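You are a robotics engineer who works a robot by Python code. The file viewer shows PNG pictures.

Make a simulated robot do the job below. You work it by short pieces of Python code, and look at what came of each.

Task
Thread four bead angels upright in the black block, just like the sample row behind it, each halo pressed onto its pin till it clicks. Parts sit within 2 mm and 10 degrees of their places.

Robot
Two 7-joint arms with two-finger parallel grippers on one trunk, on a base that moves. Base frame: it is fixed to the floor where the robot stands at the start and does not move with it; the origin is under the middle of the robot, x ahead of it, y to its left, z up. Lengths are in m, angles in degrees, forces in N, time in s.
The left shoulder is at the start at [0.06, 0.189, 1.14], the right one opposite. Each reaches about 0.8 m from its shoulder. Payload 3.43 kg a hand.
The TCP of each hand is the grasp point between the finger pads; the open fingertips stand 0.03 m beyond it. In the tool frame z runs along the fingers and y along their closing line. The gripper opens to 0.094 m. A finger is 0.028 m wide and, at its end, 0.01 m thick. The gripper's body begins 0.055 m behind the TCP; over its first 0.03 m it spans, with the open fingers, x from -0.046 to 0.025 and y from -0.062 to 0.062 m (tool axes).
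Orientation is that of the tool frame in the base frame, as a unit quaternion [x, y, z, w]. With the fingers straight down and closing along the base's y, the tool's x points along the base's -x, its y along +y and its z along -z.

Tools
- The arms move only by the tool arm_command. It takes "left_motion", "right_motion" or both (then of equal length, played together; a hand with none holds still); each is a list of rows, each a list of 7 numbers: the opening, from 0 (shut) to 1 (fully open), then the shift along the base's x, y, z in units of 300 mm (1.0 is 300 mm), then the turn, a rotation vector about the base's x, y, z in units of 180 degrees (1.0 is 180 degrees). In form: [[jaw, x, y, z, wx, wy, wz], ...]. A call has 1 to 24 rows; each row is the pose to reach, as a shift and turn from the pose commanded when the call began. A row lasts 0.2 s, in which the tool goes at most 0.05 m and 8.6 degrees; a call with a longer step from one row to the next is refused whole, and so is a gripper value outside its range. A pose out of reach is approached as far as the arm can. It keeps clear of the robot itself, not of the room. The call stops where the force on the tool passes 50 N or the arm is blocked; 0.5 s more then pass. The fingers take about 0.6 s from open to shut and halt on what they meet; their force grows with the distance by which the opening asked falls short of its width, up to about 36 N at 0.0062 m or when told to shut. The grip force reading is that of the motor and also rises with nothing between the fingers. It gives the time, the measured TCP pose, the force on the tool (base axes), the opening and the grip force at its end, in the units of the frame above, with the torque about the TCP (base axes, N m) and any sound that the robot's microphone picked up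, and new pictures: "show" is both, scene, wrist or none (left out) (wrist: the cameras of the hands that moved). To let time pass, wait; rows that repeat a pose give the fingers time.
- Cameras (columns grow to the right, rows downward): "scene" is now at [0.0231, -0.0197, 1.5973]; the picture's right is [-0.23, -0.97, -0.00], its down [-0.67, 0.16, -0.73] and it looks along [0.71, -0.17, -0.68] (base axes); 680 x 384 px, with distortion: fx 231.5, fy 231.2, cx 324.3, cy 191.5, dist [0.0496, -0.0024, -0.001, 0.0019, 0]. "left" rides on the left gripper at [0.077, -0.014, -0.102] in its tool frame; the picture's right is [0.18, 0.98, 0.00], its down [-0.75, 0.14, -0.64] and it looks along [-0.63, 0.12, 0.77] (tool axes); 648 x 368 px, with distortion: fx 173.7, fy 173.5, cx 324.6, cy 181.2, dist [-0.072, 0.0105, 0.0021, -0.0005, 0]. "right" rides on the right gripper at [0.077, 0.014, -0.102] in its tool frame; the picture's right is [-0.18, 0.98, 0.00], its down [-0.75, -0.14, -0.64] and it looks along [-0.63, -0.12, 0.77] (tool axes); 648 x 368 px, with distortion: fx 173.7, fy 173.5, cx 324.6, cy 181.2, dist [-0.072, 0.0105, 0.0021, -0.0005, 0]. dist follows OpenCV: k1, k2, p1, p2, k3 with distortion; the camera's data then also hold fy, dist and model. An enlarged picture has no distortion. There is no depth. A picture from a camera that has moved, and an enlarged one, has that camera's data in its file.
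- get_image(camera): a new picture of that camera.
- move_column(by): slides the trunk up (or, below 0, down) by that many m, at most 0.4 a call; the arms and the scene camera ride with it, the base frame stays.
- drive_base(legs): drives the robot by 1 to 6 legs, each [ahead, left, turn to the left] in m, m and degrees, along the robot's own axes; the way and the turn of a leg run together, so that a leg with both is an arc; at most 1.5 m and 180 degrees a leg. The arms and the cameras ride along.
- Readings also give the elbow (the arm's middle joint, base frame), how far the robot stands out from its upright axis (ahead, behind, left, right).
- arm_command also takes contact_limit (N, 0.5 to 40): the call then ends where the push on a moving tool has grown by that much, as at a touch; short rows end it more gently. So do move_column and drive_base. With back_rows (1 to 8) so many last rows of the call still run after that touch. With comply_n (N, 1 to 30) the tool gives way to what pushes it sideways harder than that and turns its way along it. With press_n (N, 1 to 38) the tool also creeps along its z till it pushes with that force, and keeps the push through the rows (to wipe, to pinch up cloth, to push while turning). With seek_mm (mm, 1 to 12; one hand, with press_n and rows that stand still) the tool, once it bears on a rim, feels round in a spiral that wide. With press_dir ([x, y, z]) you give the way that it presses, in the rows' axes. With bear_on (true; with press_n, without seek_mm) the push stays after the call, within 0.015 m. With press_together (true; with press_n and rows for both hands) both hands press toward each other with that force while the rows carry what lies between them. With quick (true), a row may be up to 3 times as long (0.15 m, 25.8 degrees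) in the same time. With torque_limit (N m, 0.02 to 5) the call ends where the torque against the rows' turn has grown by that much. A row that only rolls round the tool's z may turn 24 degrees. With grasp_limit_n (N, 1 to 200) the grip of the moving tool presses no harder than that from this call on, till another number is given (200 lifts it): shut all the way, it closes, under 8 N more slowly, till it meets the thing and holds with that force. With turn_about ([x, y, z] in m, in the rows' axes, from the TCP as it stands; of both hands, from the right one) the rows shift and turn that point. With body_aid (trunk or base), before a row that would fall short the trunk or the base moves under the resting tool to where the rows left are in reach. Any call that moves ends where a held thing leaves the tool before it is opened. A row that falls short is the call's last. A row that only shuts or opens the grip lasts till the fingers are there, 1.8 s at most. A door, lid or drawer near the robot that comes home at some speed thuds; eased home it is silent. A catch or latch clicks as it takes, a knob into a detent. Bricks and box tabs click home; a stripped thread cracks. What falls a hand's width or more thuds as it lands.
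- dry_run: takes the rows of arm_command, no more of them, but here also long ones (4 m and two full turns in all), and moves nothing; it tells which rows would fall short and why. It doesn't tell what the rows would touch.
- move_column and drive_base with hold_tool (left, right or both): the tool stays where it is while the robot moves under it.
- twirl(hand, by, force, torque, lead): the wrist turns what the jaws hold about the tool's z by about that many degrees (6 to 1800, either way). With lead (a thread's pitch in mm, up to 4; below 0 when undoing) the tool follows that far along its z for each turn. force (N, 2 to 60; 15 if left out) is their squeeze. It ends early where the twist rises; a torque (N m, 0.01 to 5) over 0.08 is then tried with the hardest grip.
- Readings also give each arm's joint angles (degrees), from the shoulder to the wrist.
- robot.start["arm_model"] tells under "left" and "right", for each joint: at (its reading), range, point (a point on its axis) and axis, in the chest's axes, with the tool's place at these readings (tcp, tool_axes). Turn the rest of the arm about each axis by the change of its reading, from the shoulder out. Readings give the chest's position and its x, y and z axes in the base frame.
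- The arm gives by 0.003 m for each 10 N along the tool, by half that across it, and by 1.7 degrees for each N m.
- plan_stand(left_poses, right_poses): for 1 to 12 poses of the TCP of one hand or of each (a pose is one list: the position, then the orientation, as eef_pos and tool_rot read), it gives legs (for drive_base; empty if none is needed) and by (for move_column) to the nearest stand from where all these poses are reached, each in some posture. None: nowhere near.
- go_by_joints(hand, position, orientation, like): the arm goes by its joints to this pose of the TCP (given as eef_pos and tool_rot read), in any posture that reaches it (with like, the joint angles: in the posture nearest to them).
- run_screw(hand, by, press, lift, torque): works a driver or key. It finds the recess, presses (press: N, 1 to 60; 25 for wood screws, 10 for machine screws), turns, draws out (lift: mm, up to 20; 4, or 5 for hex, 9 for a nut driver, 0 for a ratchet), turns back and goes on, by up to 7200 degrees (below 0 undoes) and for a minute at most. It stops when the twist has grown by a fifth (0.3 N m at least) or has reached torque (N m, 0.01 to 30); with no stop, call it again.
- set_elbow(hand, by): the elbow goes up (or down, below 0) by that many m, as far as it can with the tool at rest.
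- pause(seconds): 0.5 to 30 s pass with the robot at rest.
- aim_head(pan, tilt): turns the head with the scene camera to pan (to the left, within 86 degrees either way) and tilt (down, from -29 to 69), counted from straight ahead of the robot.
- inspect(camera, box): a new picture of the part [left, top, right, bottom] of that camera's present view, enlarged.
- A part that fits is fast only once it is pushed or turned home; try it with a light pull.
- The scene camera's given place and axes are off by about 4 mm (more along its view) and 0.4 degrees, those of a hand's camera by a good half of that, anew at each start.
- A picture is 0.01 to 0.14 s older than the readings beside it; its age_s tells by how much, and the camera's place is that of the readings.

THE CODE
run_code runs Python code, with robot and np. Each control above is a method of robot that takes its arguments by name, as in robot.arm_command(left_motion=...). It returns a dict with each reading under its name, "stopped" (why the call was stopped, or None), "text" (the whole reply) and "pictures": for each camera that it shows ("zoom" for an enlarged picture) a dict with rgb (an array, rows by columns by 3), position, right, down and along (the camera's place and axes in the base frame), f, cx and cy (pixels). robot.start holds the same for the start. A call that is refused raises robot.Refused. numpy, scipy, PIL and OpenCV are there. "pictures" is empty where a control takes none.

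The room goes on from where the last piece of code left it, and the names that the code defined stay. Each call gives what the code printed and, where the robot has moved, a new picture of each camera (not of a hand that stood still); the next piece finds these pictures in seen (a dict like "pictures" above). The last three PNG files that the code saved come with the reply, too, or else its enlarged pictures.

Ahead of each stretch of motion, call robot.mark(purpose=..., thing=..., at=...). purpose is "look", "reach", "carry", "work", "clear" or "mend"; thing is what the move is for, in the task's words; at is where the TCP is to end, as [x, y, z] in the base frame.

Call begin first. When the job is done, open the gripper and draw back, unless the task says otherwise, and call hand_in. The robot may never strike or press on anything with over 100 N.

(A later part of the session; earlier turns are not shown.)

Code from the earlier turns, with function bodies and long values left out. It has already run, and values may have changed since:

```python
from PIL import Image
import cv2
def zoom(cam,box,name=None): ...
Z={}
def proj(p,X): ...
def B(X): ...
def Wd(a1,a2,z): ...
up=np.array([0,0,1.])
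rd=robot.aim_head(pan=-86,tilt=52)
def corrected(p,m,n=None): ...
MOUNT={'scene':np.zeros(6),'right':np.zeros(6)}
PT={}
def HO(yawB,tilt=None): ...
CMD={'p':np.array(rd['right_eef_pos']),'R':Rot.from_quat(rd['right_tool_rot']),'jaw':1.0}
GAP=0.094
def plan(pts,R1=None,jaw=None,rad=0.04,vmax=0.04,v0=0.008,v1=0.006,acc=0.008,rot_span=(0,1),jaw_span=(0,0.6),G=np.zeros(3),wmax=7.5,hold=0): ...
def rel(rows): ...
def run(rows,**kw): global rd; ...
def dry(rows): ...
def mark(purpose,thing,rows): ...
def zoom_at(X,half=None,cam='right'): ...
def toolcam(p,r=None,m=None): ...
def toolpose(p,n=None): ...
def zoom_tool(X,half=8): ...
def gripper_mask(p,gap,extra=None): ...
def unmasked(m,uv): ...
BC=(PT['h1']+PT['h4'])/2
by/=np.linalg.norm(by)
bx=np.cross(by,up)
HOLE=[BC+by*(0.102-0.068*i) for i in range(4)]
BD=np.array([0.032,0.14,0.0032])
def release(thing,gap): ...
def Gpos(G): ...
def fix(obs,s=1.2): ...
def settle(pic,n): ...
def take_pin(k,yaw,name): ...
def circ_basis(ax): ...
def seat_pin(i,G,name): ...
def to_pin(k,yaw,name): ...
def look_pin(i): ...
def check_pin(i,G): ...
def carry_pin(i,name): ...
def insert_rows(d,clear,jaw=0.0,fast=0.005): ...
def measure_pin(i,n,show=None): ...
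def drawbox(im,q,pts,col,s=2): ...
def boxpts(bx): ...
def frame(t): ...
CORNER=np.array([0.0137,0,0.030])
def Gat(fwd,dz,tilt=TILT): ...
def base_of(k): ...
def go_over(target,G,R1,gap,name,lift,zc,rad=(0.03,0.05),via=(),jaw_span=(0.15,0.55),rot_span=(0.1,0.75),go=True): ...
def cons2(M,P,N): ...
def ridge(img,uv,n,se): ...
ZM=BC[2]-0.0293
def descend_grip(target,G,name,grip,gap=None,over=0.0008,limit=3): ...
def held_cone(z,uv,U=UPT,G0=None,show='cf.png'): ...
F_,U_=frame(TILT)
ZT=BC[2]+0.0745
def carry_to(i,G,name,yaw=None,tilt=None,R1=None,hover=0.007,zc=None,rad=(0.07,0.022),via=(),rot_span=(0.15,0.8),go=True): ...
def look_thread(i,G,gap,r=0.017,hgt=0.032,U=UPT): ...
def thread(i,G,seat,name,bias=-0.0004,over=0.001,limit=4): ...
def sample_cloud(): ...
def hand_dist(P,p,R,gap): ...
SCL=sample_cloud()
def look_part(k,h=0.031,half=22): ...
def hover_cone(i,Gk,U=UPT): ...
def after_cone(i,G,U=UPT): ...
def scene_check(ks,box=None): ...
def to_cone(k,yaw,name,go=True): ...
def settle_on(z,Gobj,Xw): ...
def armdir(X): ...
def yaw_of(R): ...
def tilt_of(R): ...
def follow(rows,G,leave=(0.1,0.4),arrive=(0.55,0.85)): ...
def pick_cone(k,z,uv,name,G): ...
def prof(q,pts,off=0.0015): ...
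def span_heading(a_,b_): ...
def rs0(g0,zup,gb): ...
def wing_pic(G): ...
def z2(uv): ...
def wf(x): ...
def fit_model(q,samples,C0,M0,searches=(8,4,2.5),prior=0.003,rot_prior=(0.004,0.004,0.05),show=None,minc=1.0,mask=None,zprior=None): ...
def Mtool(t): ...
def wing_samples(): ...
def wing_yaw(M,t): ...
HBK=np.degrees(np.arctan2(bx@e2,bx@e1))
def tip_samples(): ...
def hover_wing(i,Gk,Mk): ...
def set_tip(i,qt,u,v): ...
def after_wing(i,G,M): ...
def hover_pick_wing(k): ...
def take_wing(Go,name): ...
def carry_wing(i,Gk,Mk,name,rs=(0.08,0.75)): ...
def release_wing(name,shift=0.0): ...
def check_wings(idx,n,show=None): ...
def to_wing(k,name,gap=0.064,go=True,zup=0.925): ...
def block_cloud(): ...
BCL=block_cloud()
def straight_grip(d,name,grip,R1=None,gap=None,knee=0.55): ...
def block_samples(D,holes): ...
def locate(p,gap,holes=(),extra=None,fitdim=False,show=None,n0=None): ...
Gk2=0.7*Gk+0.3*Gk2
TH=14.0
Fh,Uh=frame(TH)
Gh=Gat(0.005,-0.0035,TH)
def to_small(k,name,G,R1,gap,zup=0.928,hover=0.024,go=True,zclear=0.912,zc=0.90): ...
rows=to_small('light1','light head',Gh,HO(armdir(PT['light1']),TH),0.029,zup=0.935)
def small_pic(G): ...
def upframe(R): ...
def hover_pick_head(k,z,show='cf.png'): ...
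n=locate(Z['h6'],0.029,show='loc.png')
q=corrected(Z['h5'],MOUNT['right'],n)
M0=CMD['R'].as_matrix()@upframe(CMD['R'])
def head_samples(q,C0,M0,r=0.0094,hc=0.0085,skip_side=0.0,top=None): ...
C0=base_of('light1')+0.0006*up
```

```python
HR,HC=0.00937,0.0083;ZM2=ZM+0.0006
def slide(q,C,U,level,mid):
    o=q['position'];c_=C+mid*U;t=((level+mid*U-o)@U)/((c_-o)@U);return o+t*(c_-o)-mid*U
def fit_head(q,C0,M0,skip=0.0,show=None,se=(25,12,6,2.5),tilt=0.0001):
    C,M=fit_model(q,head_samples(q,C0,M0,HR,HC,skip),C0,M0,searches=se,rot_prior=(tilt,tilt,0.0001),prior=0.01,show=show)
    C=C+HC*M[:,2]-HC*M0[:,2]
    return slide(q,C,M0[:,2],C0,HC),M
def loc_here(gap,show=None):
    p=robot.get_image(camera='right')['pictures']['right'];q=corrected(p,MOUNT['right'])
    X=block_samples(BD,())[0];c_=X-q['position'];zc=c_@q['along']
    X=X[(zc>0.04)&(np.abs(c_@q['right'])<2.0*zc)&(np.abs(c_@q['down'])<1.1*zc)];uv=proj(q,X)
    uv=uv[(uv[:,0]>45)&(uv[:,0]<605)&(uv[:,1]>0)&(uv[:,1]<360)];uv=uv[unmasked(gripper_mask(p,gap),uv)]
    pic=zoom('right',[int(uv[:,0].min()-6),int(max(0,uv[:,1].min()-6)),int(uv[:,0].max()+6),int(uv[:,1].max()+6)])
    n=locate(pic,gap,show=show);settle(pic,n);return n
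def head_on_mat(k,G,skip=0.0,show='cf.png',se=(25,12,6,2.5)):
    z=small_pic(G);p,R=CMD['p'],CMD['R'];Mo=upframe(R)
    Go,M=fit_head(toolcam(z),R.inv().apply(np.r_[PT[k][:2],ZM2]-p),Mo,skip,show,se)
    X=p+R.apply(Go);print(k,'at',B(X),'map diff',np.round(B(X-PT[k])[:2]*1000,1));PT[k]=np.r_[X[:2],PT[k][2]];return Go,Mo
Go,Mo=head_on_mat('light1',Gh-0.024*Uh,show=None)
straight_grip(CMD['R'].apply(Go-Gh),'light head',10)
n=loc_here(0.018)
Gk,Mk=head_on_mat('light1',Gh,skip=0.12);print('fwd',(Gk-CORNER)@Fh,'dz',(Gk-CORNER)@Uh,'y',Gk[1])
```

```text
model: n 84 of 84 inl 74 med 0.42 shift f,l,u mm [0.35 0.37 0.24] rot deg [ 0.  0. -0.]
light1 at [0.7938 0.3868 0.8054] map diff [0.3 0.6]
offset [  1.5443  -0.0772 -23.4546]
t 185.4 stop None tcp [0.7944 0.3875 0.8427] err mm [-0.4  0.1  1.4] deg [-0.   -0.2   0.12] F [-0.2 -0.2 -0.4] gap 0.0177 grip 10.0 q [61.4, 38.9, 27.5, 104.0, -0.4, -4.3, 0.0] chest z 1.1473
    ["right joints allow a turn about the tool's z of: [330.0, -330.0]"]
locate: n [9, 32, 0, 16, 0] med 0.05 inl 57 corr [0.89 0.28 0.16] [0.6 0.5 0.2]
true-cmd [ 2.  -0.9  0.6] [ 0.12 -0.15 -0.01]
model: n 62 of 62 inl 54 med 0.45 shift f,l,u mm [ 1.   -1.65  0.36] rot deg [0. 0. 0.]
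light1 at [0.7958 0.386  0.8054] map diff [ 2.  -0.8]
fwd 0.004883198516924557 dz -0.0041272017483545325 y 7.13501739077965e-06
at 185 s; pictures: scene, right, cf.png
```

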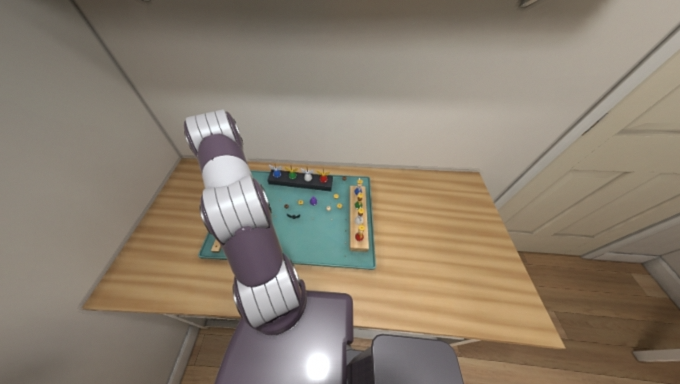

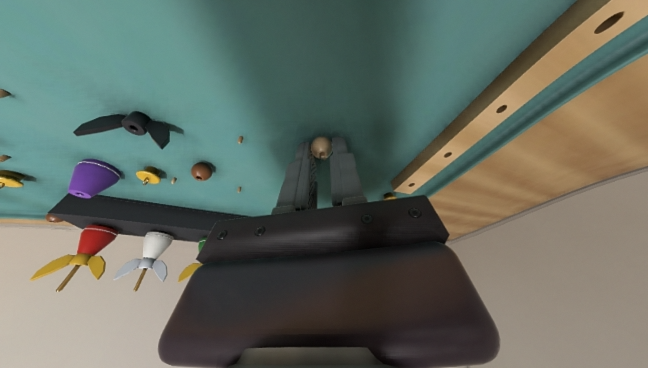

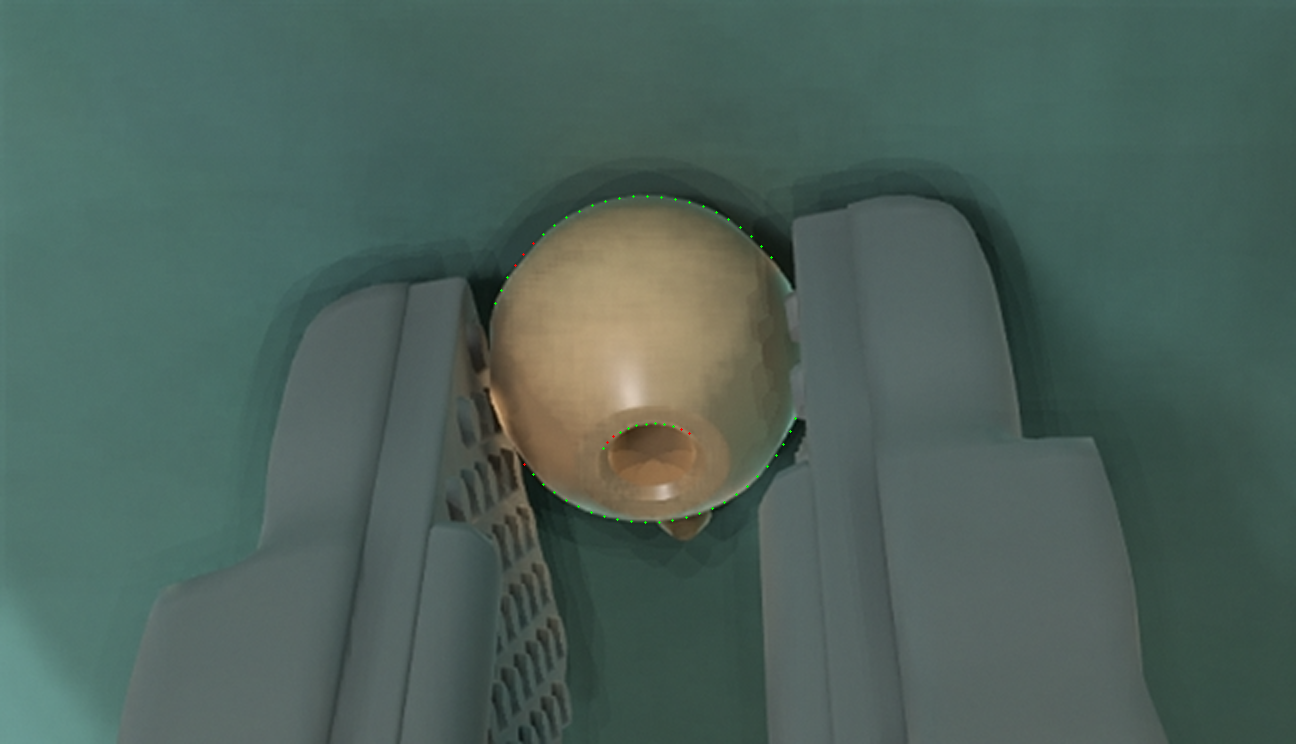

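```python
def carry_small(i,Gk,name,tilt,yaw=None,use_follow=True,hover=0.009,rad=(0.07,0.02),gap=0.019,rs=(0.1,0.8)):
    rows=carry_to(i,Gk,name,yaw=HBK if yaw is None else yaw,tilt=tilt,hover=hover,zc=ZT+0.033,rad=rad,rot_span=rs,go=False)
    if use_follow: rows=follow(rows,Gk,leave=(0.05,0.35),arrive=(0.5,0.85))
    txt=robot.dry_run(right_motion=rel(rows))['text'];print(len(rows),txt[:300])
    cl=[float(min(hand_dist(np.r_[BCL,SCL],p_,R_,gap).values())) for j,p_,R_ in rows];print('clear',cl)
    if 'every row' in txt and min(cl)>5:
        mark('carry',name,rows);run(rows);return True
def tip_pic(i,n):
    zt=zoom_at([np.r_[HOLE[i][:2],ZT]],9);qt=corrected(zt,MOUNT['right'],n)
    im=zt['rgb'].copy();u,v=proj(qt,np.r_[HOLE[i][:2],ZT])
    for a_,b_ in (((u-60,v),(u-40,v)),((u+40,v),(u+60,v)),((u,v+25),(u,v+40))): cv2.line(im,tuple(int(round(x)) for x in a_),tuple(int(round(x)) for x in b_),(255,0,255),1)
    Image.fromarray(im).save('tip.png');print('hole axis at tip level projects to',u,v);return qt
def hover_head(i,Gk,Mk,U):
    n=look_thread(i,Gk,0.018);z=small_pic(Gk+0.0*U)
    G,M=fit_head(toolcam(z),Gk,Mk,0.12,'cf.png',se=(8,4,2.5),tilt=0.05);print('moved in grip',np.round((G-Gk)*1000,2))
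    return G,tip_pic(i,n)
if carry_small(0,Gk,'light head',TH): Gk2,qt=hover_head(0,Gk,Mk,Uh)
```

```text
max step 9.1 0.033
15 every row is in reach
clear [146.5, 147.8, 149.5, 155.1, 163.3, 163.1, 137.5, 107.8, 80.5, 59.0, 46.3, 41.4, 31.3, 21.5, 16.8]
Traceback (most recent call last):
  File "code104", line 18, in <module>
    if carry_small(0,Gk,'light head',TH): Gk2,qt=hover_head(0,Gk,Mk,Uh)
       ~~~~~~~~~~~^^^^^^^^^^^^^^^^^^^^^^
  File "code104", line 8, in carry_small
    mark('carry',name,rows);run(rows);return True
                            ~~~^^^^^^
  File "code21", line 50, in run
    rd=robot.arm_command(right_motion=rel(part),**kw)
Refused: row 9 steps farther than a row can; nothing moved
at 185 s; pictures: scene
```

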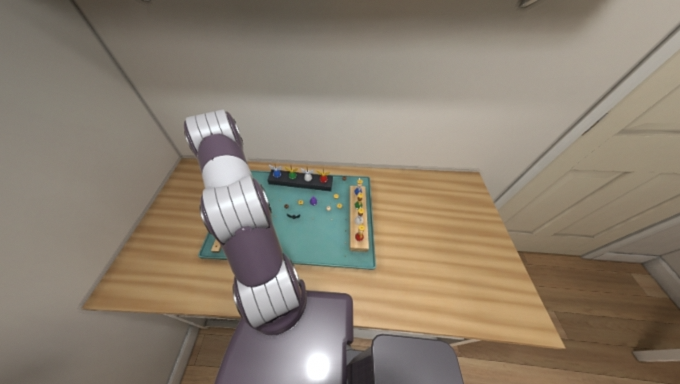

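```python
def carry_small(i,Gk,name,tilt,yaw=None,use_follow=True,hover=0.009,rad=(0.07,0.02),gap=0.019,rs=(0.1,0.8),arrive=(0.3,0.9)):
    rows=carry_to(i,Gk,name,yaw=HBK if yaw is None else yaw,tilt=tilt,hover=hover,zc=ZT+0.033,rad=rad,rot_span=rs,go=False)
    if use_follow: rows=follow(rows,Gk,leave=(0.05,0.35),arrive=arrive)
    txt=robot.dry_run(right_motion=rel(rows))['text'];print(len(rows),txt[:300])
    cl=[float(min(hand_dist(np.r_[BCL,SCL],p_,R_,gap).values())) for j,p_,R_ in rows];print('clear',cl)
    if 'every row' in txt and min(cl)>5:
        mark('carry',name,rows);run(rows);return True
if carry_small(0,Gk,'light head',TH): Gk2,qt=hover_head(0,Gk,Mk,Uh)
```

```text
max step 6.7 0.033
15 every row is in reach
clear [146.5, 147.8, 149.5, 155.1, 163.3, 163.1, 137.8, 108.7, 81.4, 59.1, 46.3, 41.4, 31.3, 21.5, 16.8]
t 188.7 stop None tcp [1.0013 0.3437 0.955 ] err mm [-3.2  0.7  0.9] deg [-0.32  0.12  0.27] F [ 0.   0.  -0.4] gap 0.0176 grip 9.4 q [73.6, 53.5, 6.5, 67.2, -8.0, 39.8, 26.0] chest z 1.1473
    ["right joints allow a turn about the tool's z of: [140.0, -190.0]"]
locate: n [13, 69, 7, 12, 0] med 0.06 inl 98 corr [ 0.69 -0.97  0.24] [ 0.8 -1.9  0.2]
true-cmd [-1.   0.3  0.4] [-0.27 -0.12  0.1 ]
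model: n 59 of 62 inl 44 med 0.42 shift f,l,u mm [ 0.55 -0.18 -1.15] rot deg [-0.1   1.89 -0.  ]
moved in grip [ 0.21 -0.   -0.05]
hole axis at tip level projects to 329.3625587126352 172.35758232075887
at 189 s; pictures: scene, right, cf.png, tip.png
```

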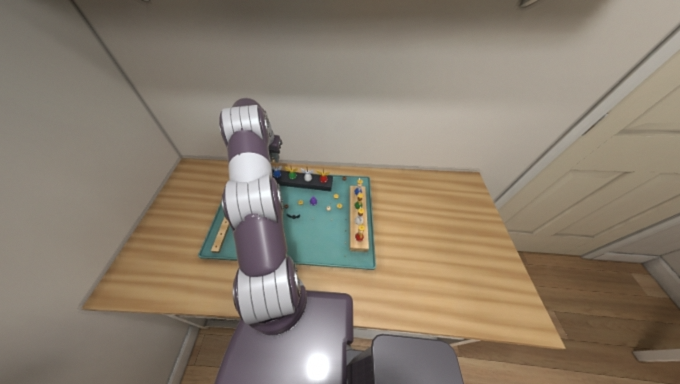

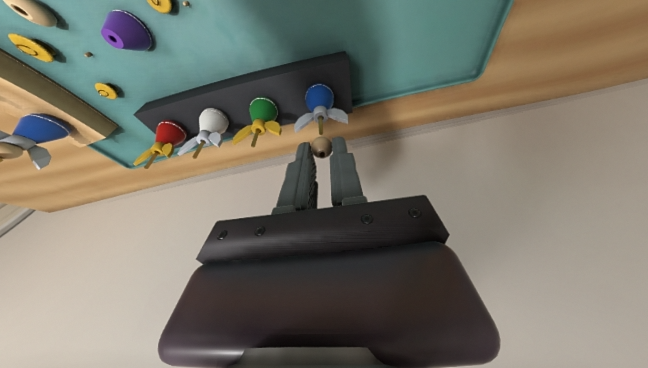

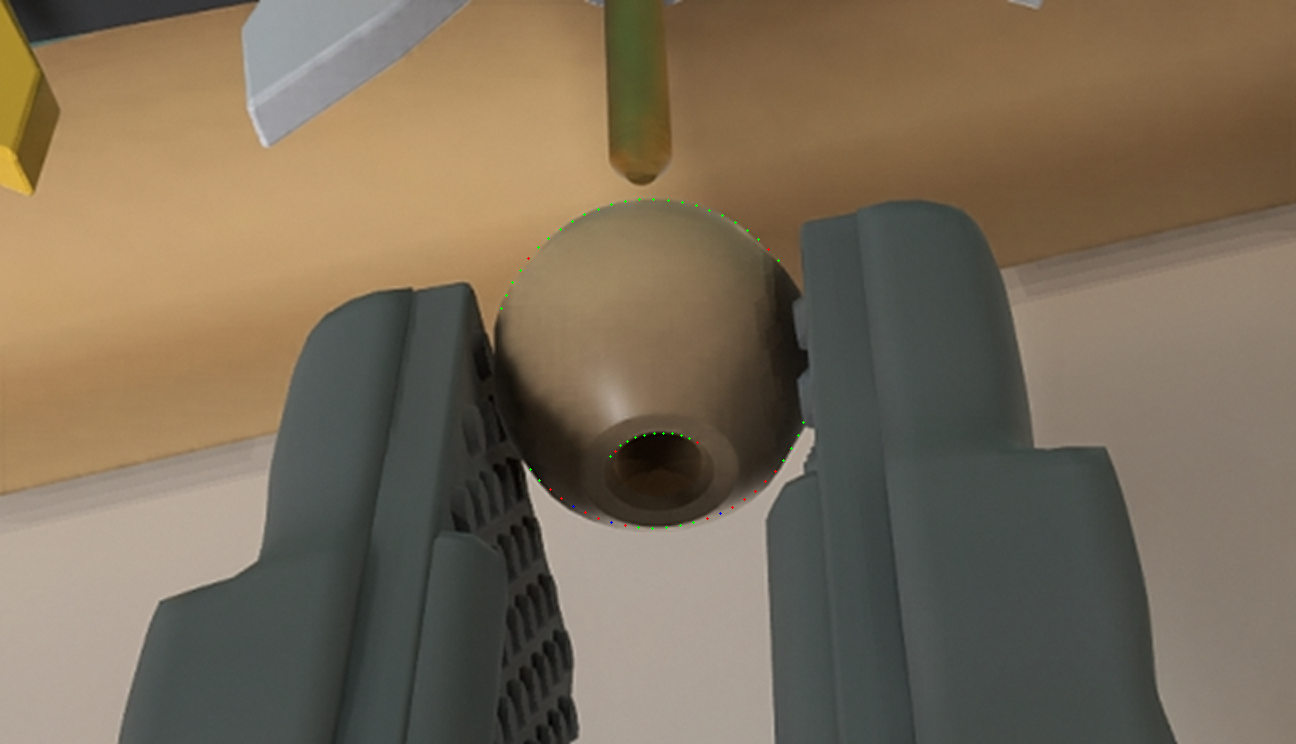

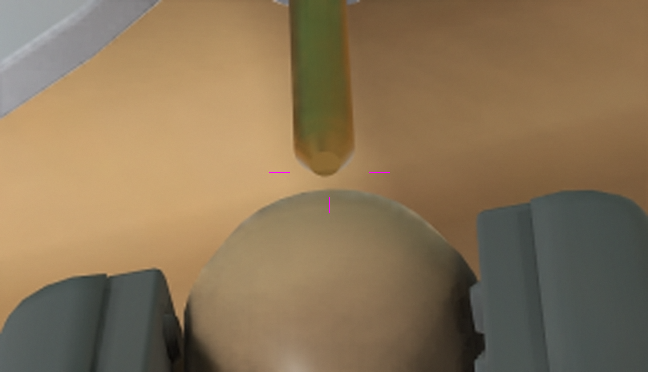

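```python
set_tip(0,qt,325.5,164)
ZH=BC[2]+0.0565
thread(0,Gk,ZH,'light head',bias=-0.0004,over=0.0,limit=3)
def after_head(i,Gk,Mk):
    n=look_thread(i,Gk,0.018);z=zoom_tool([Gk+0.025*Uh,Gk-0.03*Uh],18);e=B(Gpos(Gk)-HOLE[i])*1000;print('head - hole',e);return e
e=after_head(0,Gk,Mk)
```

```text
tip rel hole [-0.7195 -0.0624 74.5   ]
9 rows [ -0.1788  -0.1445 -27.3958]
t 190.8 stop None tcp [1.001  0.343  0.9272] err mm [-2.4 -0.1  0.1] deg [-0.03  0.13  0.17] F [ 0.7 -0.3 -0.5] gap 0.0176 grip 9.3 q [73.6, 56.0, 7.7, 66.4, -8.5, 37.0, 26.6] chest z 1.1473
    ["right joints allow a turn about the tool's z of: [140.0, -200.0]"]
locate: n [23, 69, 3, 12, 0] med 0.04 inl 103 corr [0.12 0.93 0.9 ] [ 0.7 -1.6  2.8]
true-cmd [ 0.1 -0.1  0.5] [0.08 0.11 0.06]
head - hole [-1.0463 -0.0627 57.0373]
at 191 s; pictures: scene, right, 473_zoom.png, 475_zoom.png
```

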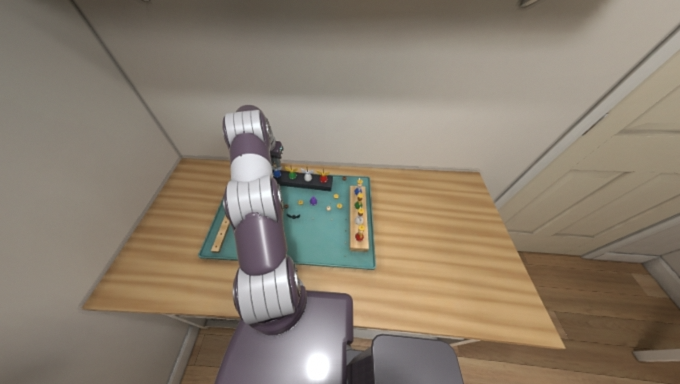

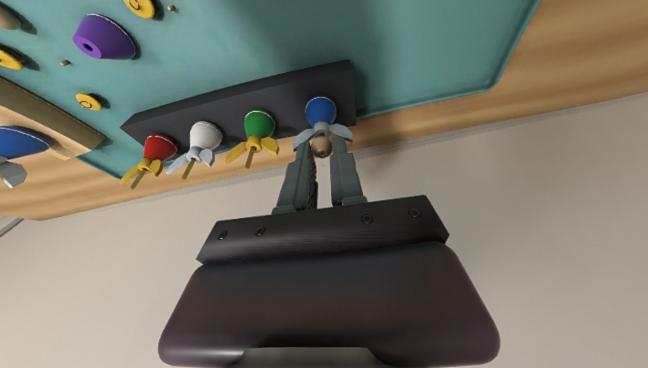

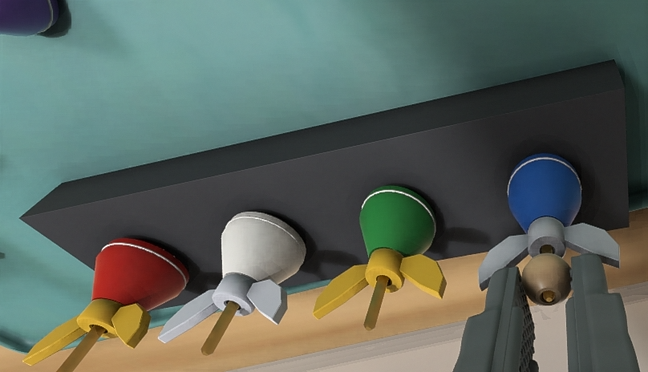

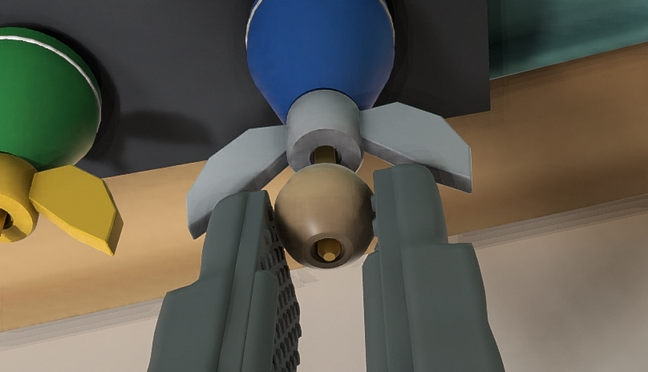

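```python
release('light head',0.0235)
Z['y1']=zoom_tool([Gk+0.025*Uh,Gk-0.03*Uh],18);Image.fromarray(Z['y1']['rgb']).save('y1.png')
rows=to_small('dark1','dark head',Gh,HO(armdir(PT['dark1']),TH),0.029,zup=0.93)
n=loc_here(0.029)
Go,Mo=head_on_mat('dark1',Gh-0.024*Uh)
```

```text
t 191.4 stop None tcp [1.0025 0.341  0.9276] err mm [-1.  -2.  -0.1] deg [ 0.36  0.1  -0.06] F [ 0.3 -0.6  0.7] gap 0.0234 grip 0.0 q [73.8, 56.0, 7.7, 66.5, -7.7, 36.8, 25.8] chest z 1.1473
    ["right joints allow a turn about the tool's z of: [140.0, -200.0]"]
12 every row is in reach
clear [8.4, 14.8, 25.4, 27.4, 41.6, 62.6, 88.4, 95.1, 89.1, 83.8, 81.3, 80.6, 82.4]
t 194.2 stop None tcp [0.8564 0.2809 0.8647] err mm [-1.7 -0.9 -0.5] deg [ 0.12  0.3  -0.5 ] F [0.5 0.6 0.1] gap 0.0286 grip 0.1 q [78.8, 36.1, 28.0, 99.4, 6.0, 2.6, -5.8] chest z 1.1473
    ["right joints allow a turn about the tool's z of: [330.0, -330.0]"]
locate: n [0, 21, 0, 9, 0] med 0.06 inl 30 corr [ 0.02  0.32 -0.5 ] [-0.7  1.1  2.1]
true-cmd [-0.5  0.  -0.2] [ 0.39  0.31 -0.42]
model: n 84 of 84 inl 58 med 0.51 shift f,l,u mm [-0.83  0.75 -0.02] rot deg [ 0. -0.  0.]
dark1 at [0.8562 0.2822 0.8054] map diff [-1.   0.6]
at 194 s; pictures: scene, right, y1.png, cf.png
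```

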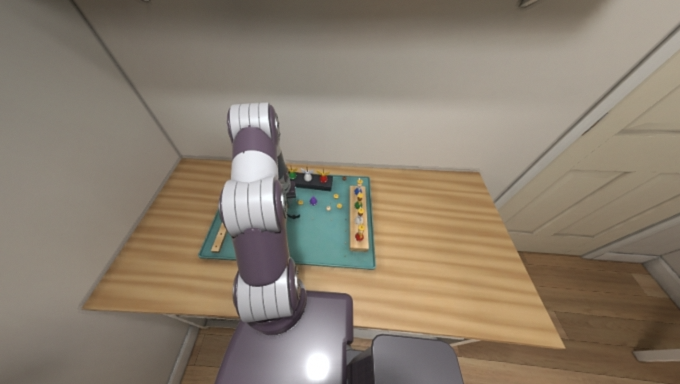

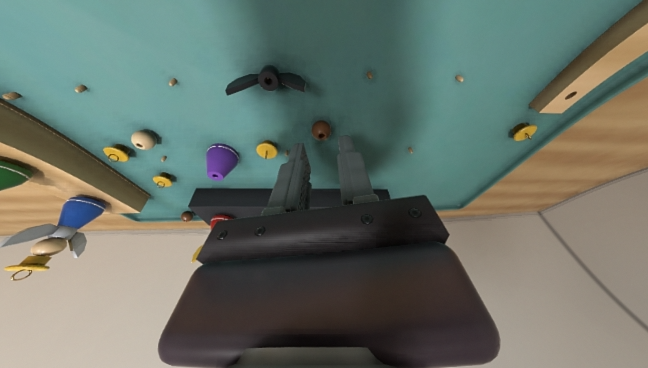

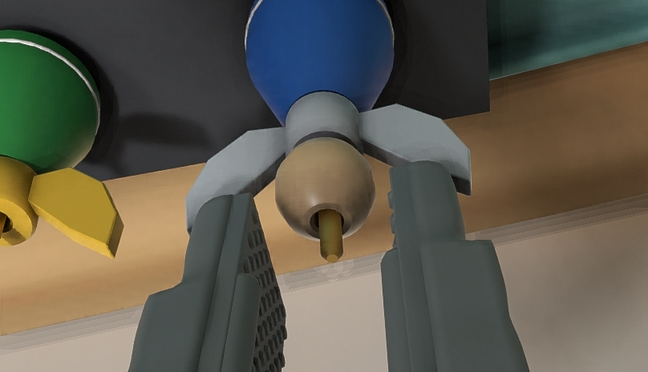

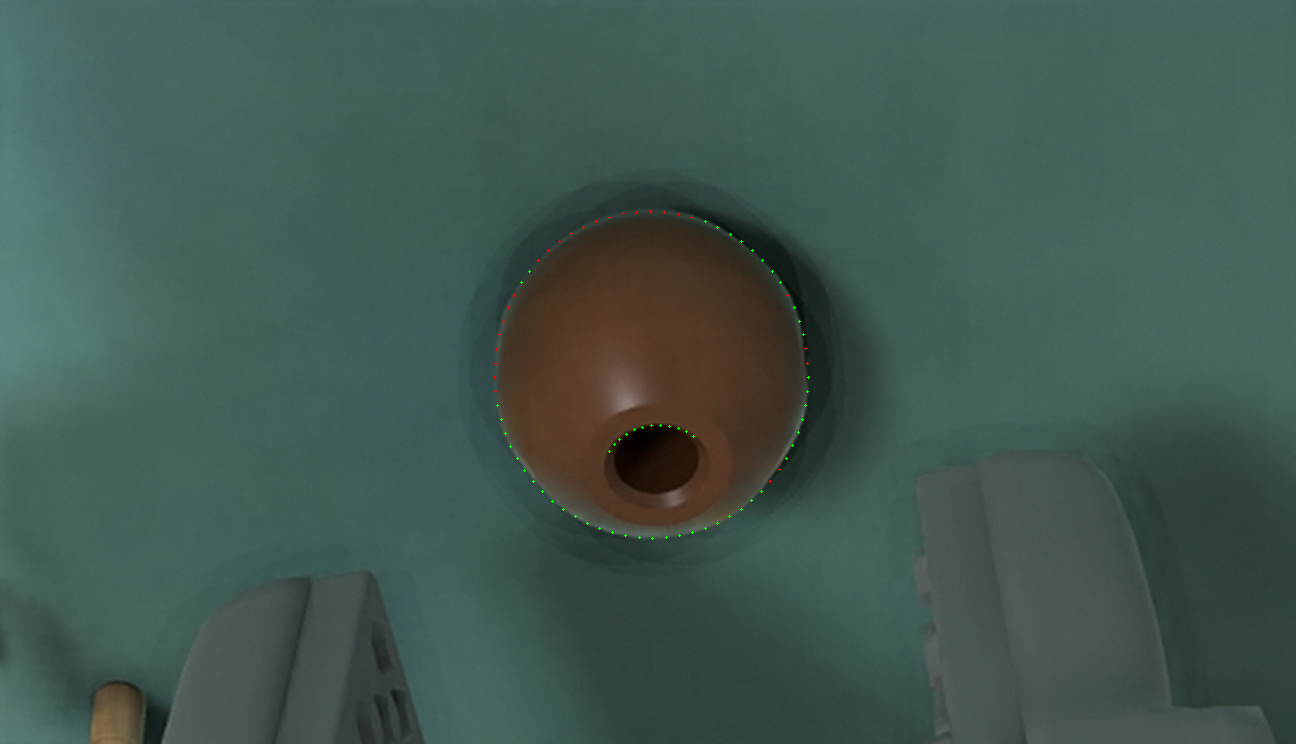

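```python
def take_head(k,Go,name,G=None,tilt=TH):
    G=Gh if G is None else G;F,U=frame(tilt)
    straight_grip(CMD['R'].apply(Go-G),name,10)
    try: loc_here(0.018)
    except Exception as ex:
        print('no block fix',ex);z=robot.get_image(camera='right')['pictures']['right'];settle(z,None)
    Gk,Mk=head_on_mat(k,G,skip=0.12,show='cf0.png');print('fwd',(Gk-CORNER)@F,'dz',(Gk-CORNER)@U,'y',Gk[1]);return Gk,Mk
Gk,Mk=take_head('dark1',Go,'dark head')
if 0.016<rd['right_finger_gap']<0.0195 and carry_small(1,Gk,'dark head',TH,rad=(0.06,0.02)): Gk2,qt=hover_head(1,Gk,Mk,Uh)
```

```text
offset [ -0.2749   0.2877 -23.6763]
t 196.5 stop None tcp [0.8558 0.2823 0.8422] err mm [-1.6  0.2  0.9] deg [-0.37 -0.28  0.37] F [-0.3 -0.  -0.1] gap 0.0179 grip 10.2 q [78.6, 36.7, 34.3, 93.9, 9.4, 1.0, -9.5] chest z 1.1473
    ["right joints allow a turn about the tool's z of: [330.0, -330.0]"]
no block fix zero-size array to reduction operation minimum which has no identity
true-cmd [ 0.2 -1.1  1.3] [-0.17 -0.31  0.25]
model: n 61 of 62 inl 57 med 0.39 shift f,l,u mm [-0.17 -1.17  1.18] rot deg [-0.  0.  0.]
dark1 at [0.8573 0.2811 0.8054] map diff [ 1.2 -1.1]
fwd 0.005783589066569649 dz -0.004792758998286473 y -0.000117674952572225
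max step 4.2 0.032
13 every row is in reach
clear [82.8, 82.5, 85.7, 95.2, 111.6, 105.1, 84.5, 61.3, 48.1, 42.6, 32.1, 22.2, 17.5]
t 199.4 stop None tcp [0.9963 0.2764 0.9533] err mm [-2.3  1.  -1.5] deg [ 0.27 -0.01  0.34] F [0.7 0.1 0.2] gap 0.0178 grip 9.7 q [81.0, 47.8, 12.0, 71.3, -5.0, 35.3, 16.7] chest z 1.148
    ["right joints allow a turn about the tool's z of: [150.0, -190.0]"]
locate: n [18, 61, 21, 16, 0] med 0.04 inl 113 corr [-0.36  0.95  1.03] [ 0.6  0.2 -0.2]
true-cmd [-0.3  0.9 -1.5] [0.14 0.15 0.22]
model: n 59 of 62 inl 45 med 0.56 shift f,l,u mm [-0.53  0.01  0.44] rot deg [ 0.15  0.73 -0.  ]
moved in grip [ 0.02 -0.07 -0.  ]
hole axis at tip level projects to 314.5168354936794 178.74513568293958
at 199 s; pictures: scene, right, cf0.png, cf.png, tip.png
```

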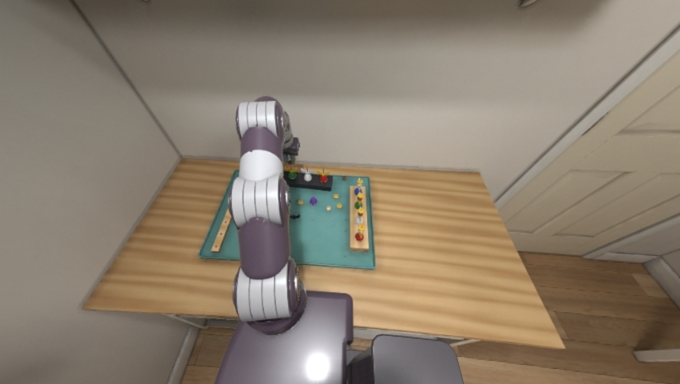

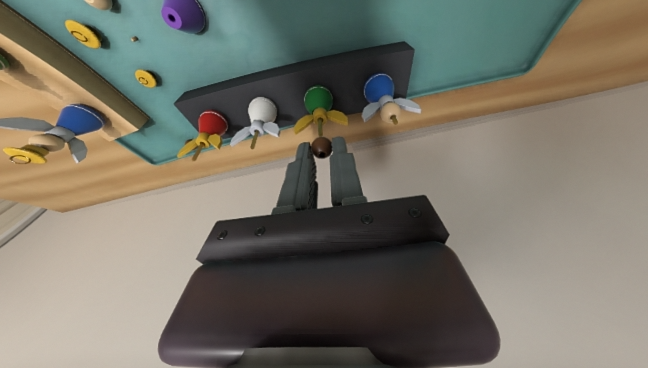

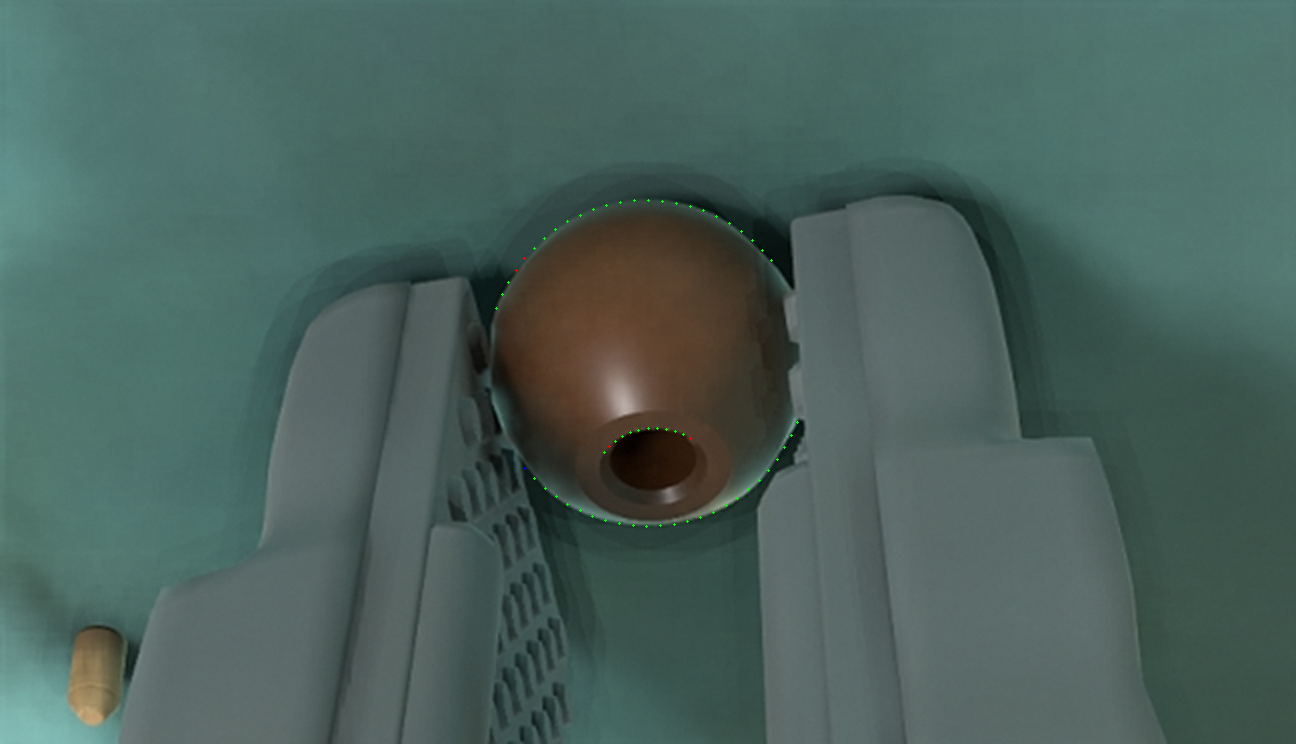

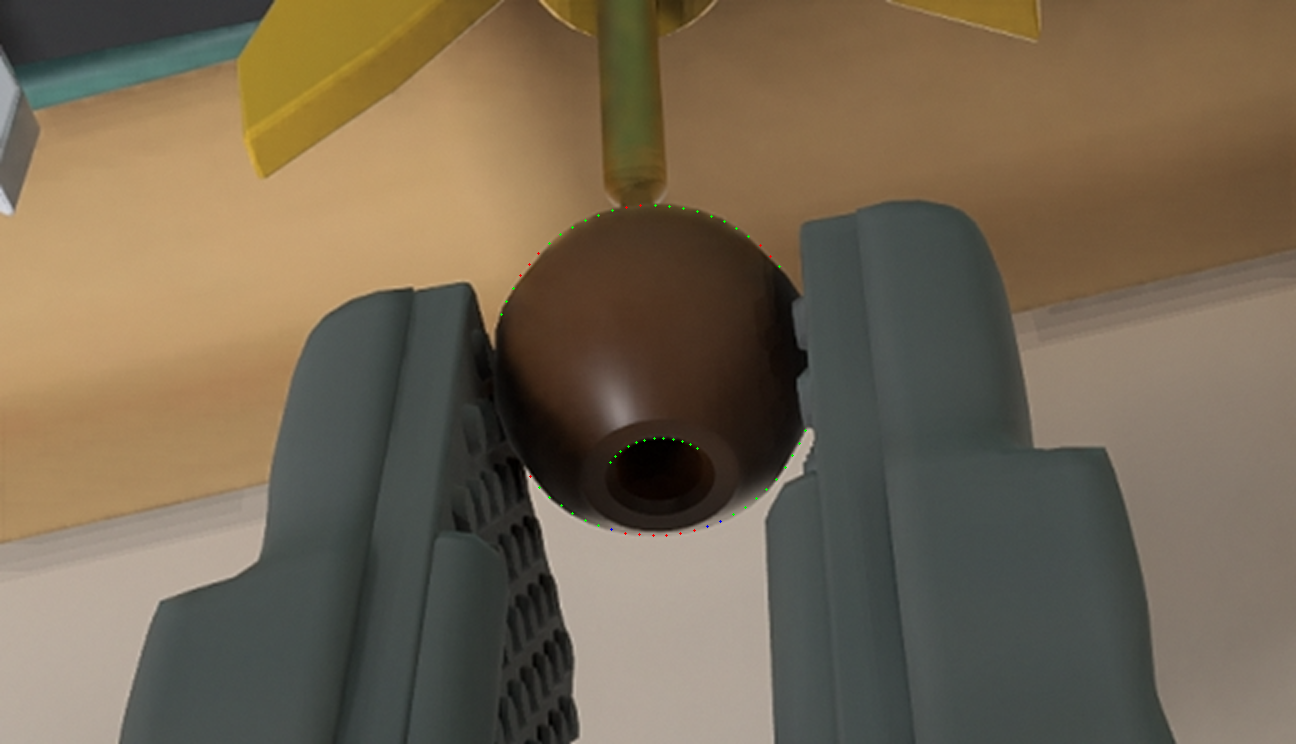

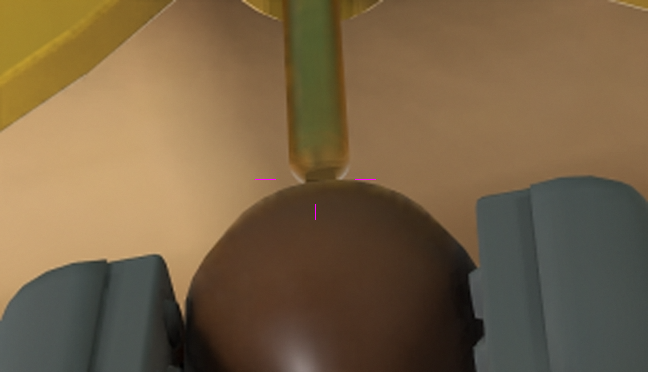

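```python
set_tip(1,qt,320,179)
Gk=slide(toolcam(Z['h5']),Gk,Uh,Gk+0.0006*Uh,HC)
thread(1,Gk,ZH,'dark head',bias=-0.0005,over=0.0,limit=3)
e=after_head(1,Gk,Mk)
```

```text
tip rel hole [ 0.1212  0.3357 74.5   ]
9 rows [  0.5202  -0.7546 -26.1091]
t 201.6 stop None tcp [0.9962 0.2739 0.9267] err mm [-2.7 -1.5 -0.5] deg [ 0.05  0.05 -0.48] F [ 0.3 -0.3 -0.6] gap 0.0178 grip 10.0 q [81.0, 50.4, 13.0, 70.3, -5.6, 32.8, 17.8] chest z 1.148
    ["right joints allow a turn about the tool's z of: [150.0, -190.0]"]
locate: n [26, 67, 23, 15, 0] med 0.06 inl 128 corr [ 1.29  0.47 -0.6 ] [-0.2 -0.7  1.4]
true-cmd [-0.2 -0.2 -0.4] [ 0.04 -0.07 -0.45]
head - hole [-0.547   0.1412 56.0815]
at 202 s; pictures: scene, right, 503_zoom.png, 505_zoom.png
```

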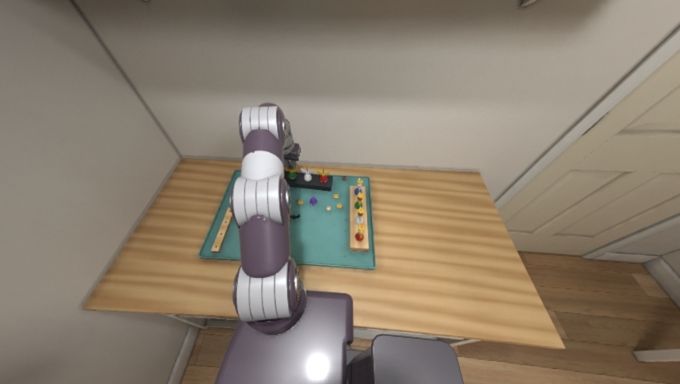

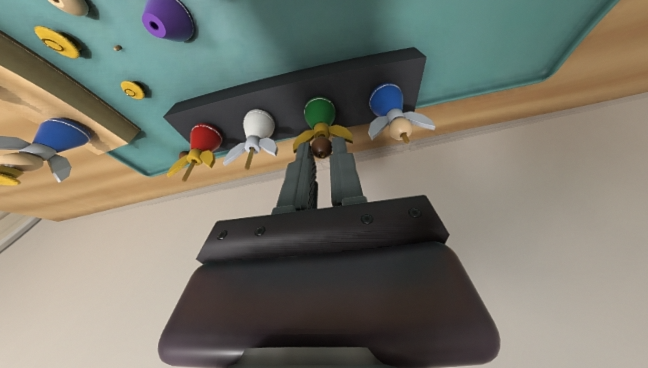

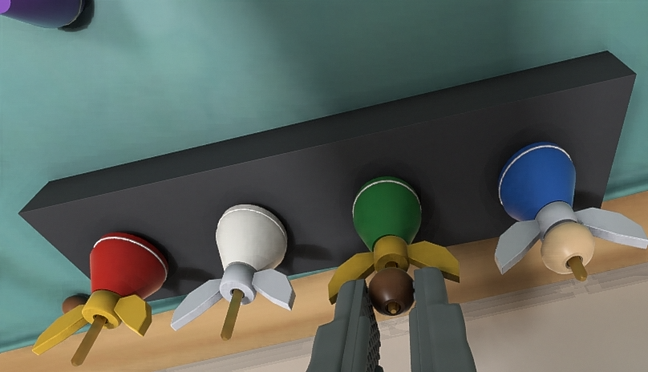

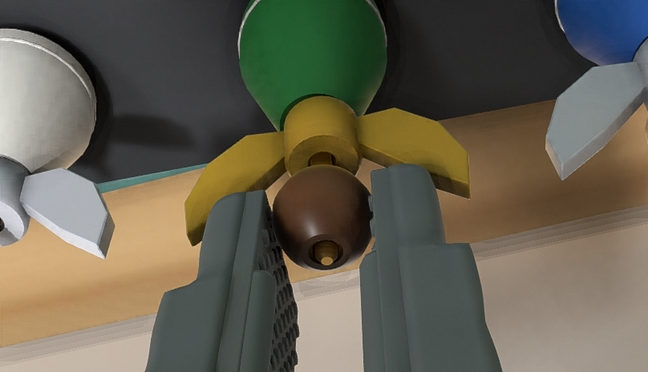

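```python
release('dark head',0.0235)
RIM=np.array([Wd(x_,y_,ZM+0.008) for x_ in (1.042,1.046) for y_ in np.linspace(-0.06,0.2,60)])
BCL=np.r_[BCL,[BC+t*bx-0.14*by for t in np.linspace(-0.032,0.032,10)]]
gb=np.r_[PT['dark2'][:2],ZM2]
for tl in (14,17,20):
    for yw in (-5,0,5,10):
        R1=HO(yw,tl);G_=Gat(0.005,-0.0035,tl);p_=gb-R1.apply(G_)
        print(tl,yw,'block',[float(v) for v in hand_dist(BCL,p_,R1,0.028).values()],'sample',float(min(hand_dist(SCL,p_,R1,0.028).values())),'rim',float(hand_dist(RIM,p_,R1,0.028)['fing']),robot.dry_run(right_motion=rel([(0.3,p_+0.13*up,R1),(0.3,p_,R1)]))['text'][:40])
```

```text
t 202.2 stop None tcp [0.9962 0.2735 0.9269] err mm [-2.4 -1.7  0.1] deg [ 0.02  0.12 -0.03] F [-0.6 -0.1  1.4] gap 0.023 grip 0.1 q [81.1, 50.5, 12.9, 70.2, -5.6, 32.9, 17.7] chest z 1.1481
    ["right joints allow a turn about the tool's z of: [150.0, -190.0]"]
14 -5 block [11.4, 51.1, 54.3, 45.4, 18.3] sample 28.4 rim 1.0 every row is in reach
14 0 block [12.8, 57.4, 58.0, 47.2, 19.2] sample 31.8 rim 1.4 every row is in reach
14 5 block [15.7, 63.6, 61.9, 49.1, 19.7] sample 30.9 rim 1.0 every row is in reach
14 10 block [18.5, 69.8, 66.0, 50.9, 19.8] sample 22.9 rim 0.5 every row is in reach
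17 -5 block [9.5, 53.9, 53.9, 43.5, 18.3] sample 23.5 rim 2.0 every row is in reach
17 0 block [12.5, 60.4, 58.2, 45.8, 19.2] sample 26.5 rim 2.6 every row is in reach
17 5 block [15.7, 66.9, 62.8, 48.2, 19.7] sample 29.7 rim 2.0 every row is in reach
17 10 block [18.5, 73.3, 67.4, 50.6, 19.8] sample 21.0 rim 1.5 every row is in reach
20 -5 block [8.8, 57.2, 54.2, 42.1, 18.3] sample 18.8 rim 3.0 every row is in reach
20 0 block [12.5, 63.8, 59.1, 44.8, 19.2] sample 21.1 rim 3.7 every row is in reach
20 5 block [15.7, 70.4, 64.1, 47.7, 19.7] sample 25.0 rim 3.1 every row is in reach
20 10 block [18.6, 76.9, 69.2, 50.6, 19.8] sample 20.1 rim 2.4 every row is in reach
at 202 s; pictures: scene, right
```

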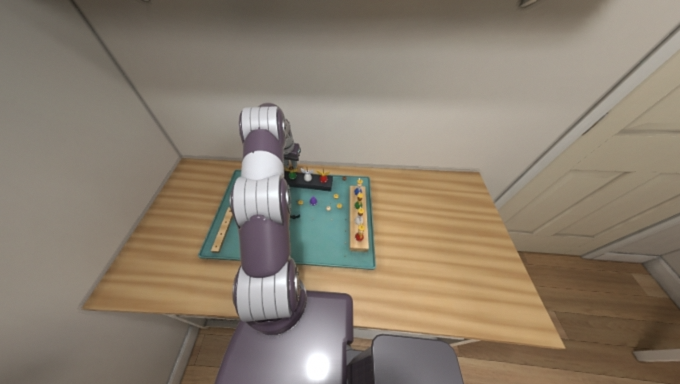

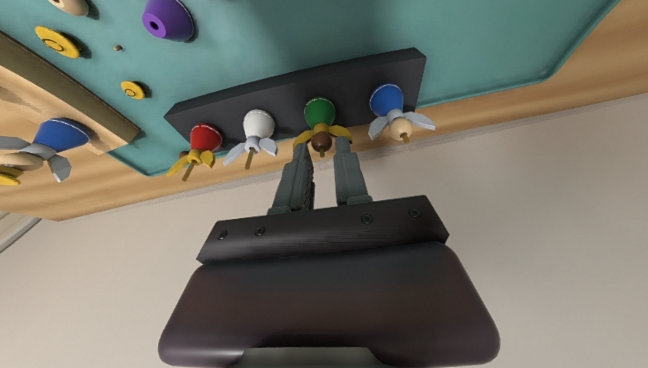

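```python
Gh2=Gat(0.005,-0.0035,20);R1=HO(5,20);g0=Gpos(Gh2)
rows=plan([np.r_[g0[:2],0.937],np.r_[gb[:2],0.932],gb+0.024*up],R1,jaw=0.028/GAP,G=Gh2,rad=[0.022,0.04],vmax=0.032,v0=0.006,v1=0.004,acc=0.006,rot_span=(0.1,0.65),jaw_span=(0.2,0.201))
dry(rows);cl=[float(min(hand_dist(np.r_[BCL,SCL],p_,R_,j*GAP).values())) for j,p_,R_ in rows];print(cl)
if min(cl)>7:
    mark('reach','dark head',rows);run(rows)
    n=loc_here(0.028,'loc.png')
    Go,Mo=head_on_mat('dark2',Gh2-0.024*U_)
    p_=CMD['p']+CMD['R'].apply(Go-Gh2);print(hand_dist(BCL,p_,CMD['R'],0.028),hand_dist(SCL,p_,CMD['R'],0.028))
```

```text
15 rows; every row is in reach
[8.1, 15.8, 28.9, 32.6, 32.5, 31.4, 35.0, 35.0, 46.9, 51.4, 44.9, 40.2, 32.4, 27.3, 22.5]
t 206.2 stop None tcp [1.0214 0.0467 0.8641] err mm [-1.7 -1.3 -1.6] deg [-0.18 -0.23  0.07] F [0.2 0.5 1.2] gap 0.0286 grip 0.1 q [107.7, 62.8, 13.7, 58.0, 16.3, 27.6, -36.0] chest z 1.148
    ["right joints allow a turn about the tool's z of: [210.0, -130.0]"]
locate: n [22, 27, 0, 0, 0] med 0.07 inl 48 corr [0.76 0.03 0.34] [ 1.7 -0.5  0.7]
true-cmd [ 0.3 -2.2 -0.2] [-0.19 -0.25 -0.  ]
model: n 84 of 84 inl 72 med 0.37 shift f,l,u mm [-0.99 -0.57  0.23] rot deg [0. 0. 0.]
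dark2 at [1.0247 0.0475 0.8054] map diff [-0.7 -0.7]
{'body': np.float64(16.0), 'cam': np.float64(71.4), 'arm': np.float64(64.7), 'ring': np.float64(47.8), 'fing': np.float64(20.2)} {'body': np.float64(23.9), 'cam': np.float64(33.3), 'arm': np.float64(28.8), 'ring': np.float64(32.7), 'fing': np.float64(41.6)}
at 206 s; pictures: scene, right, loc.png, cf.png
```

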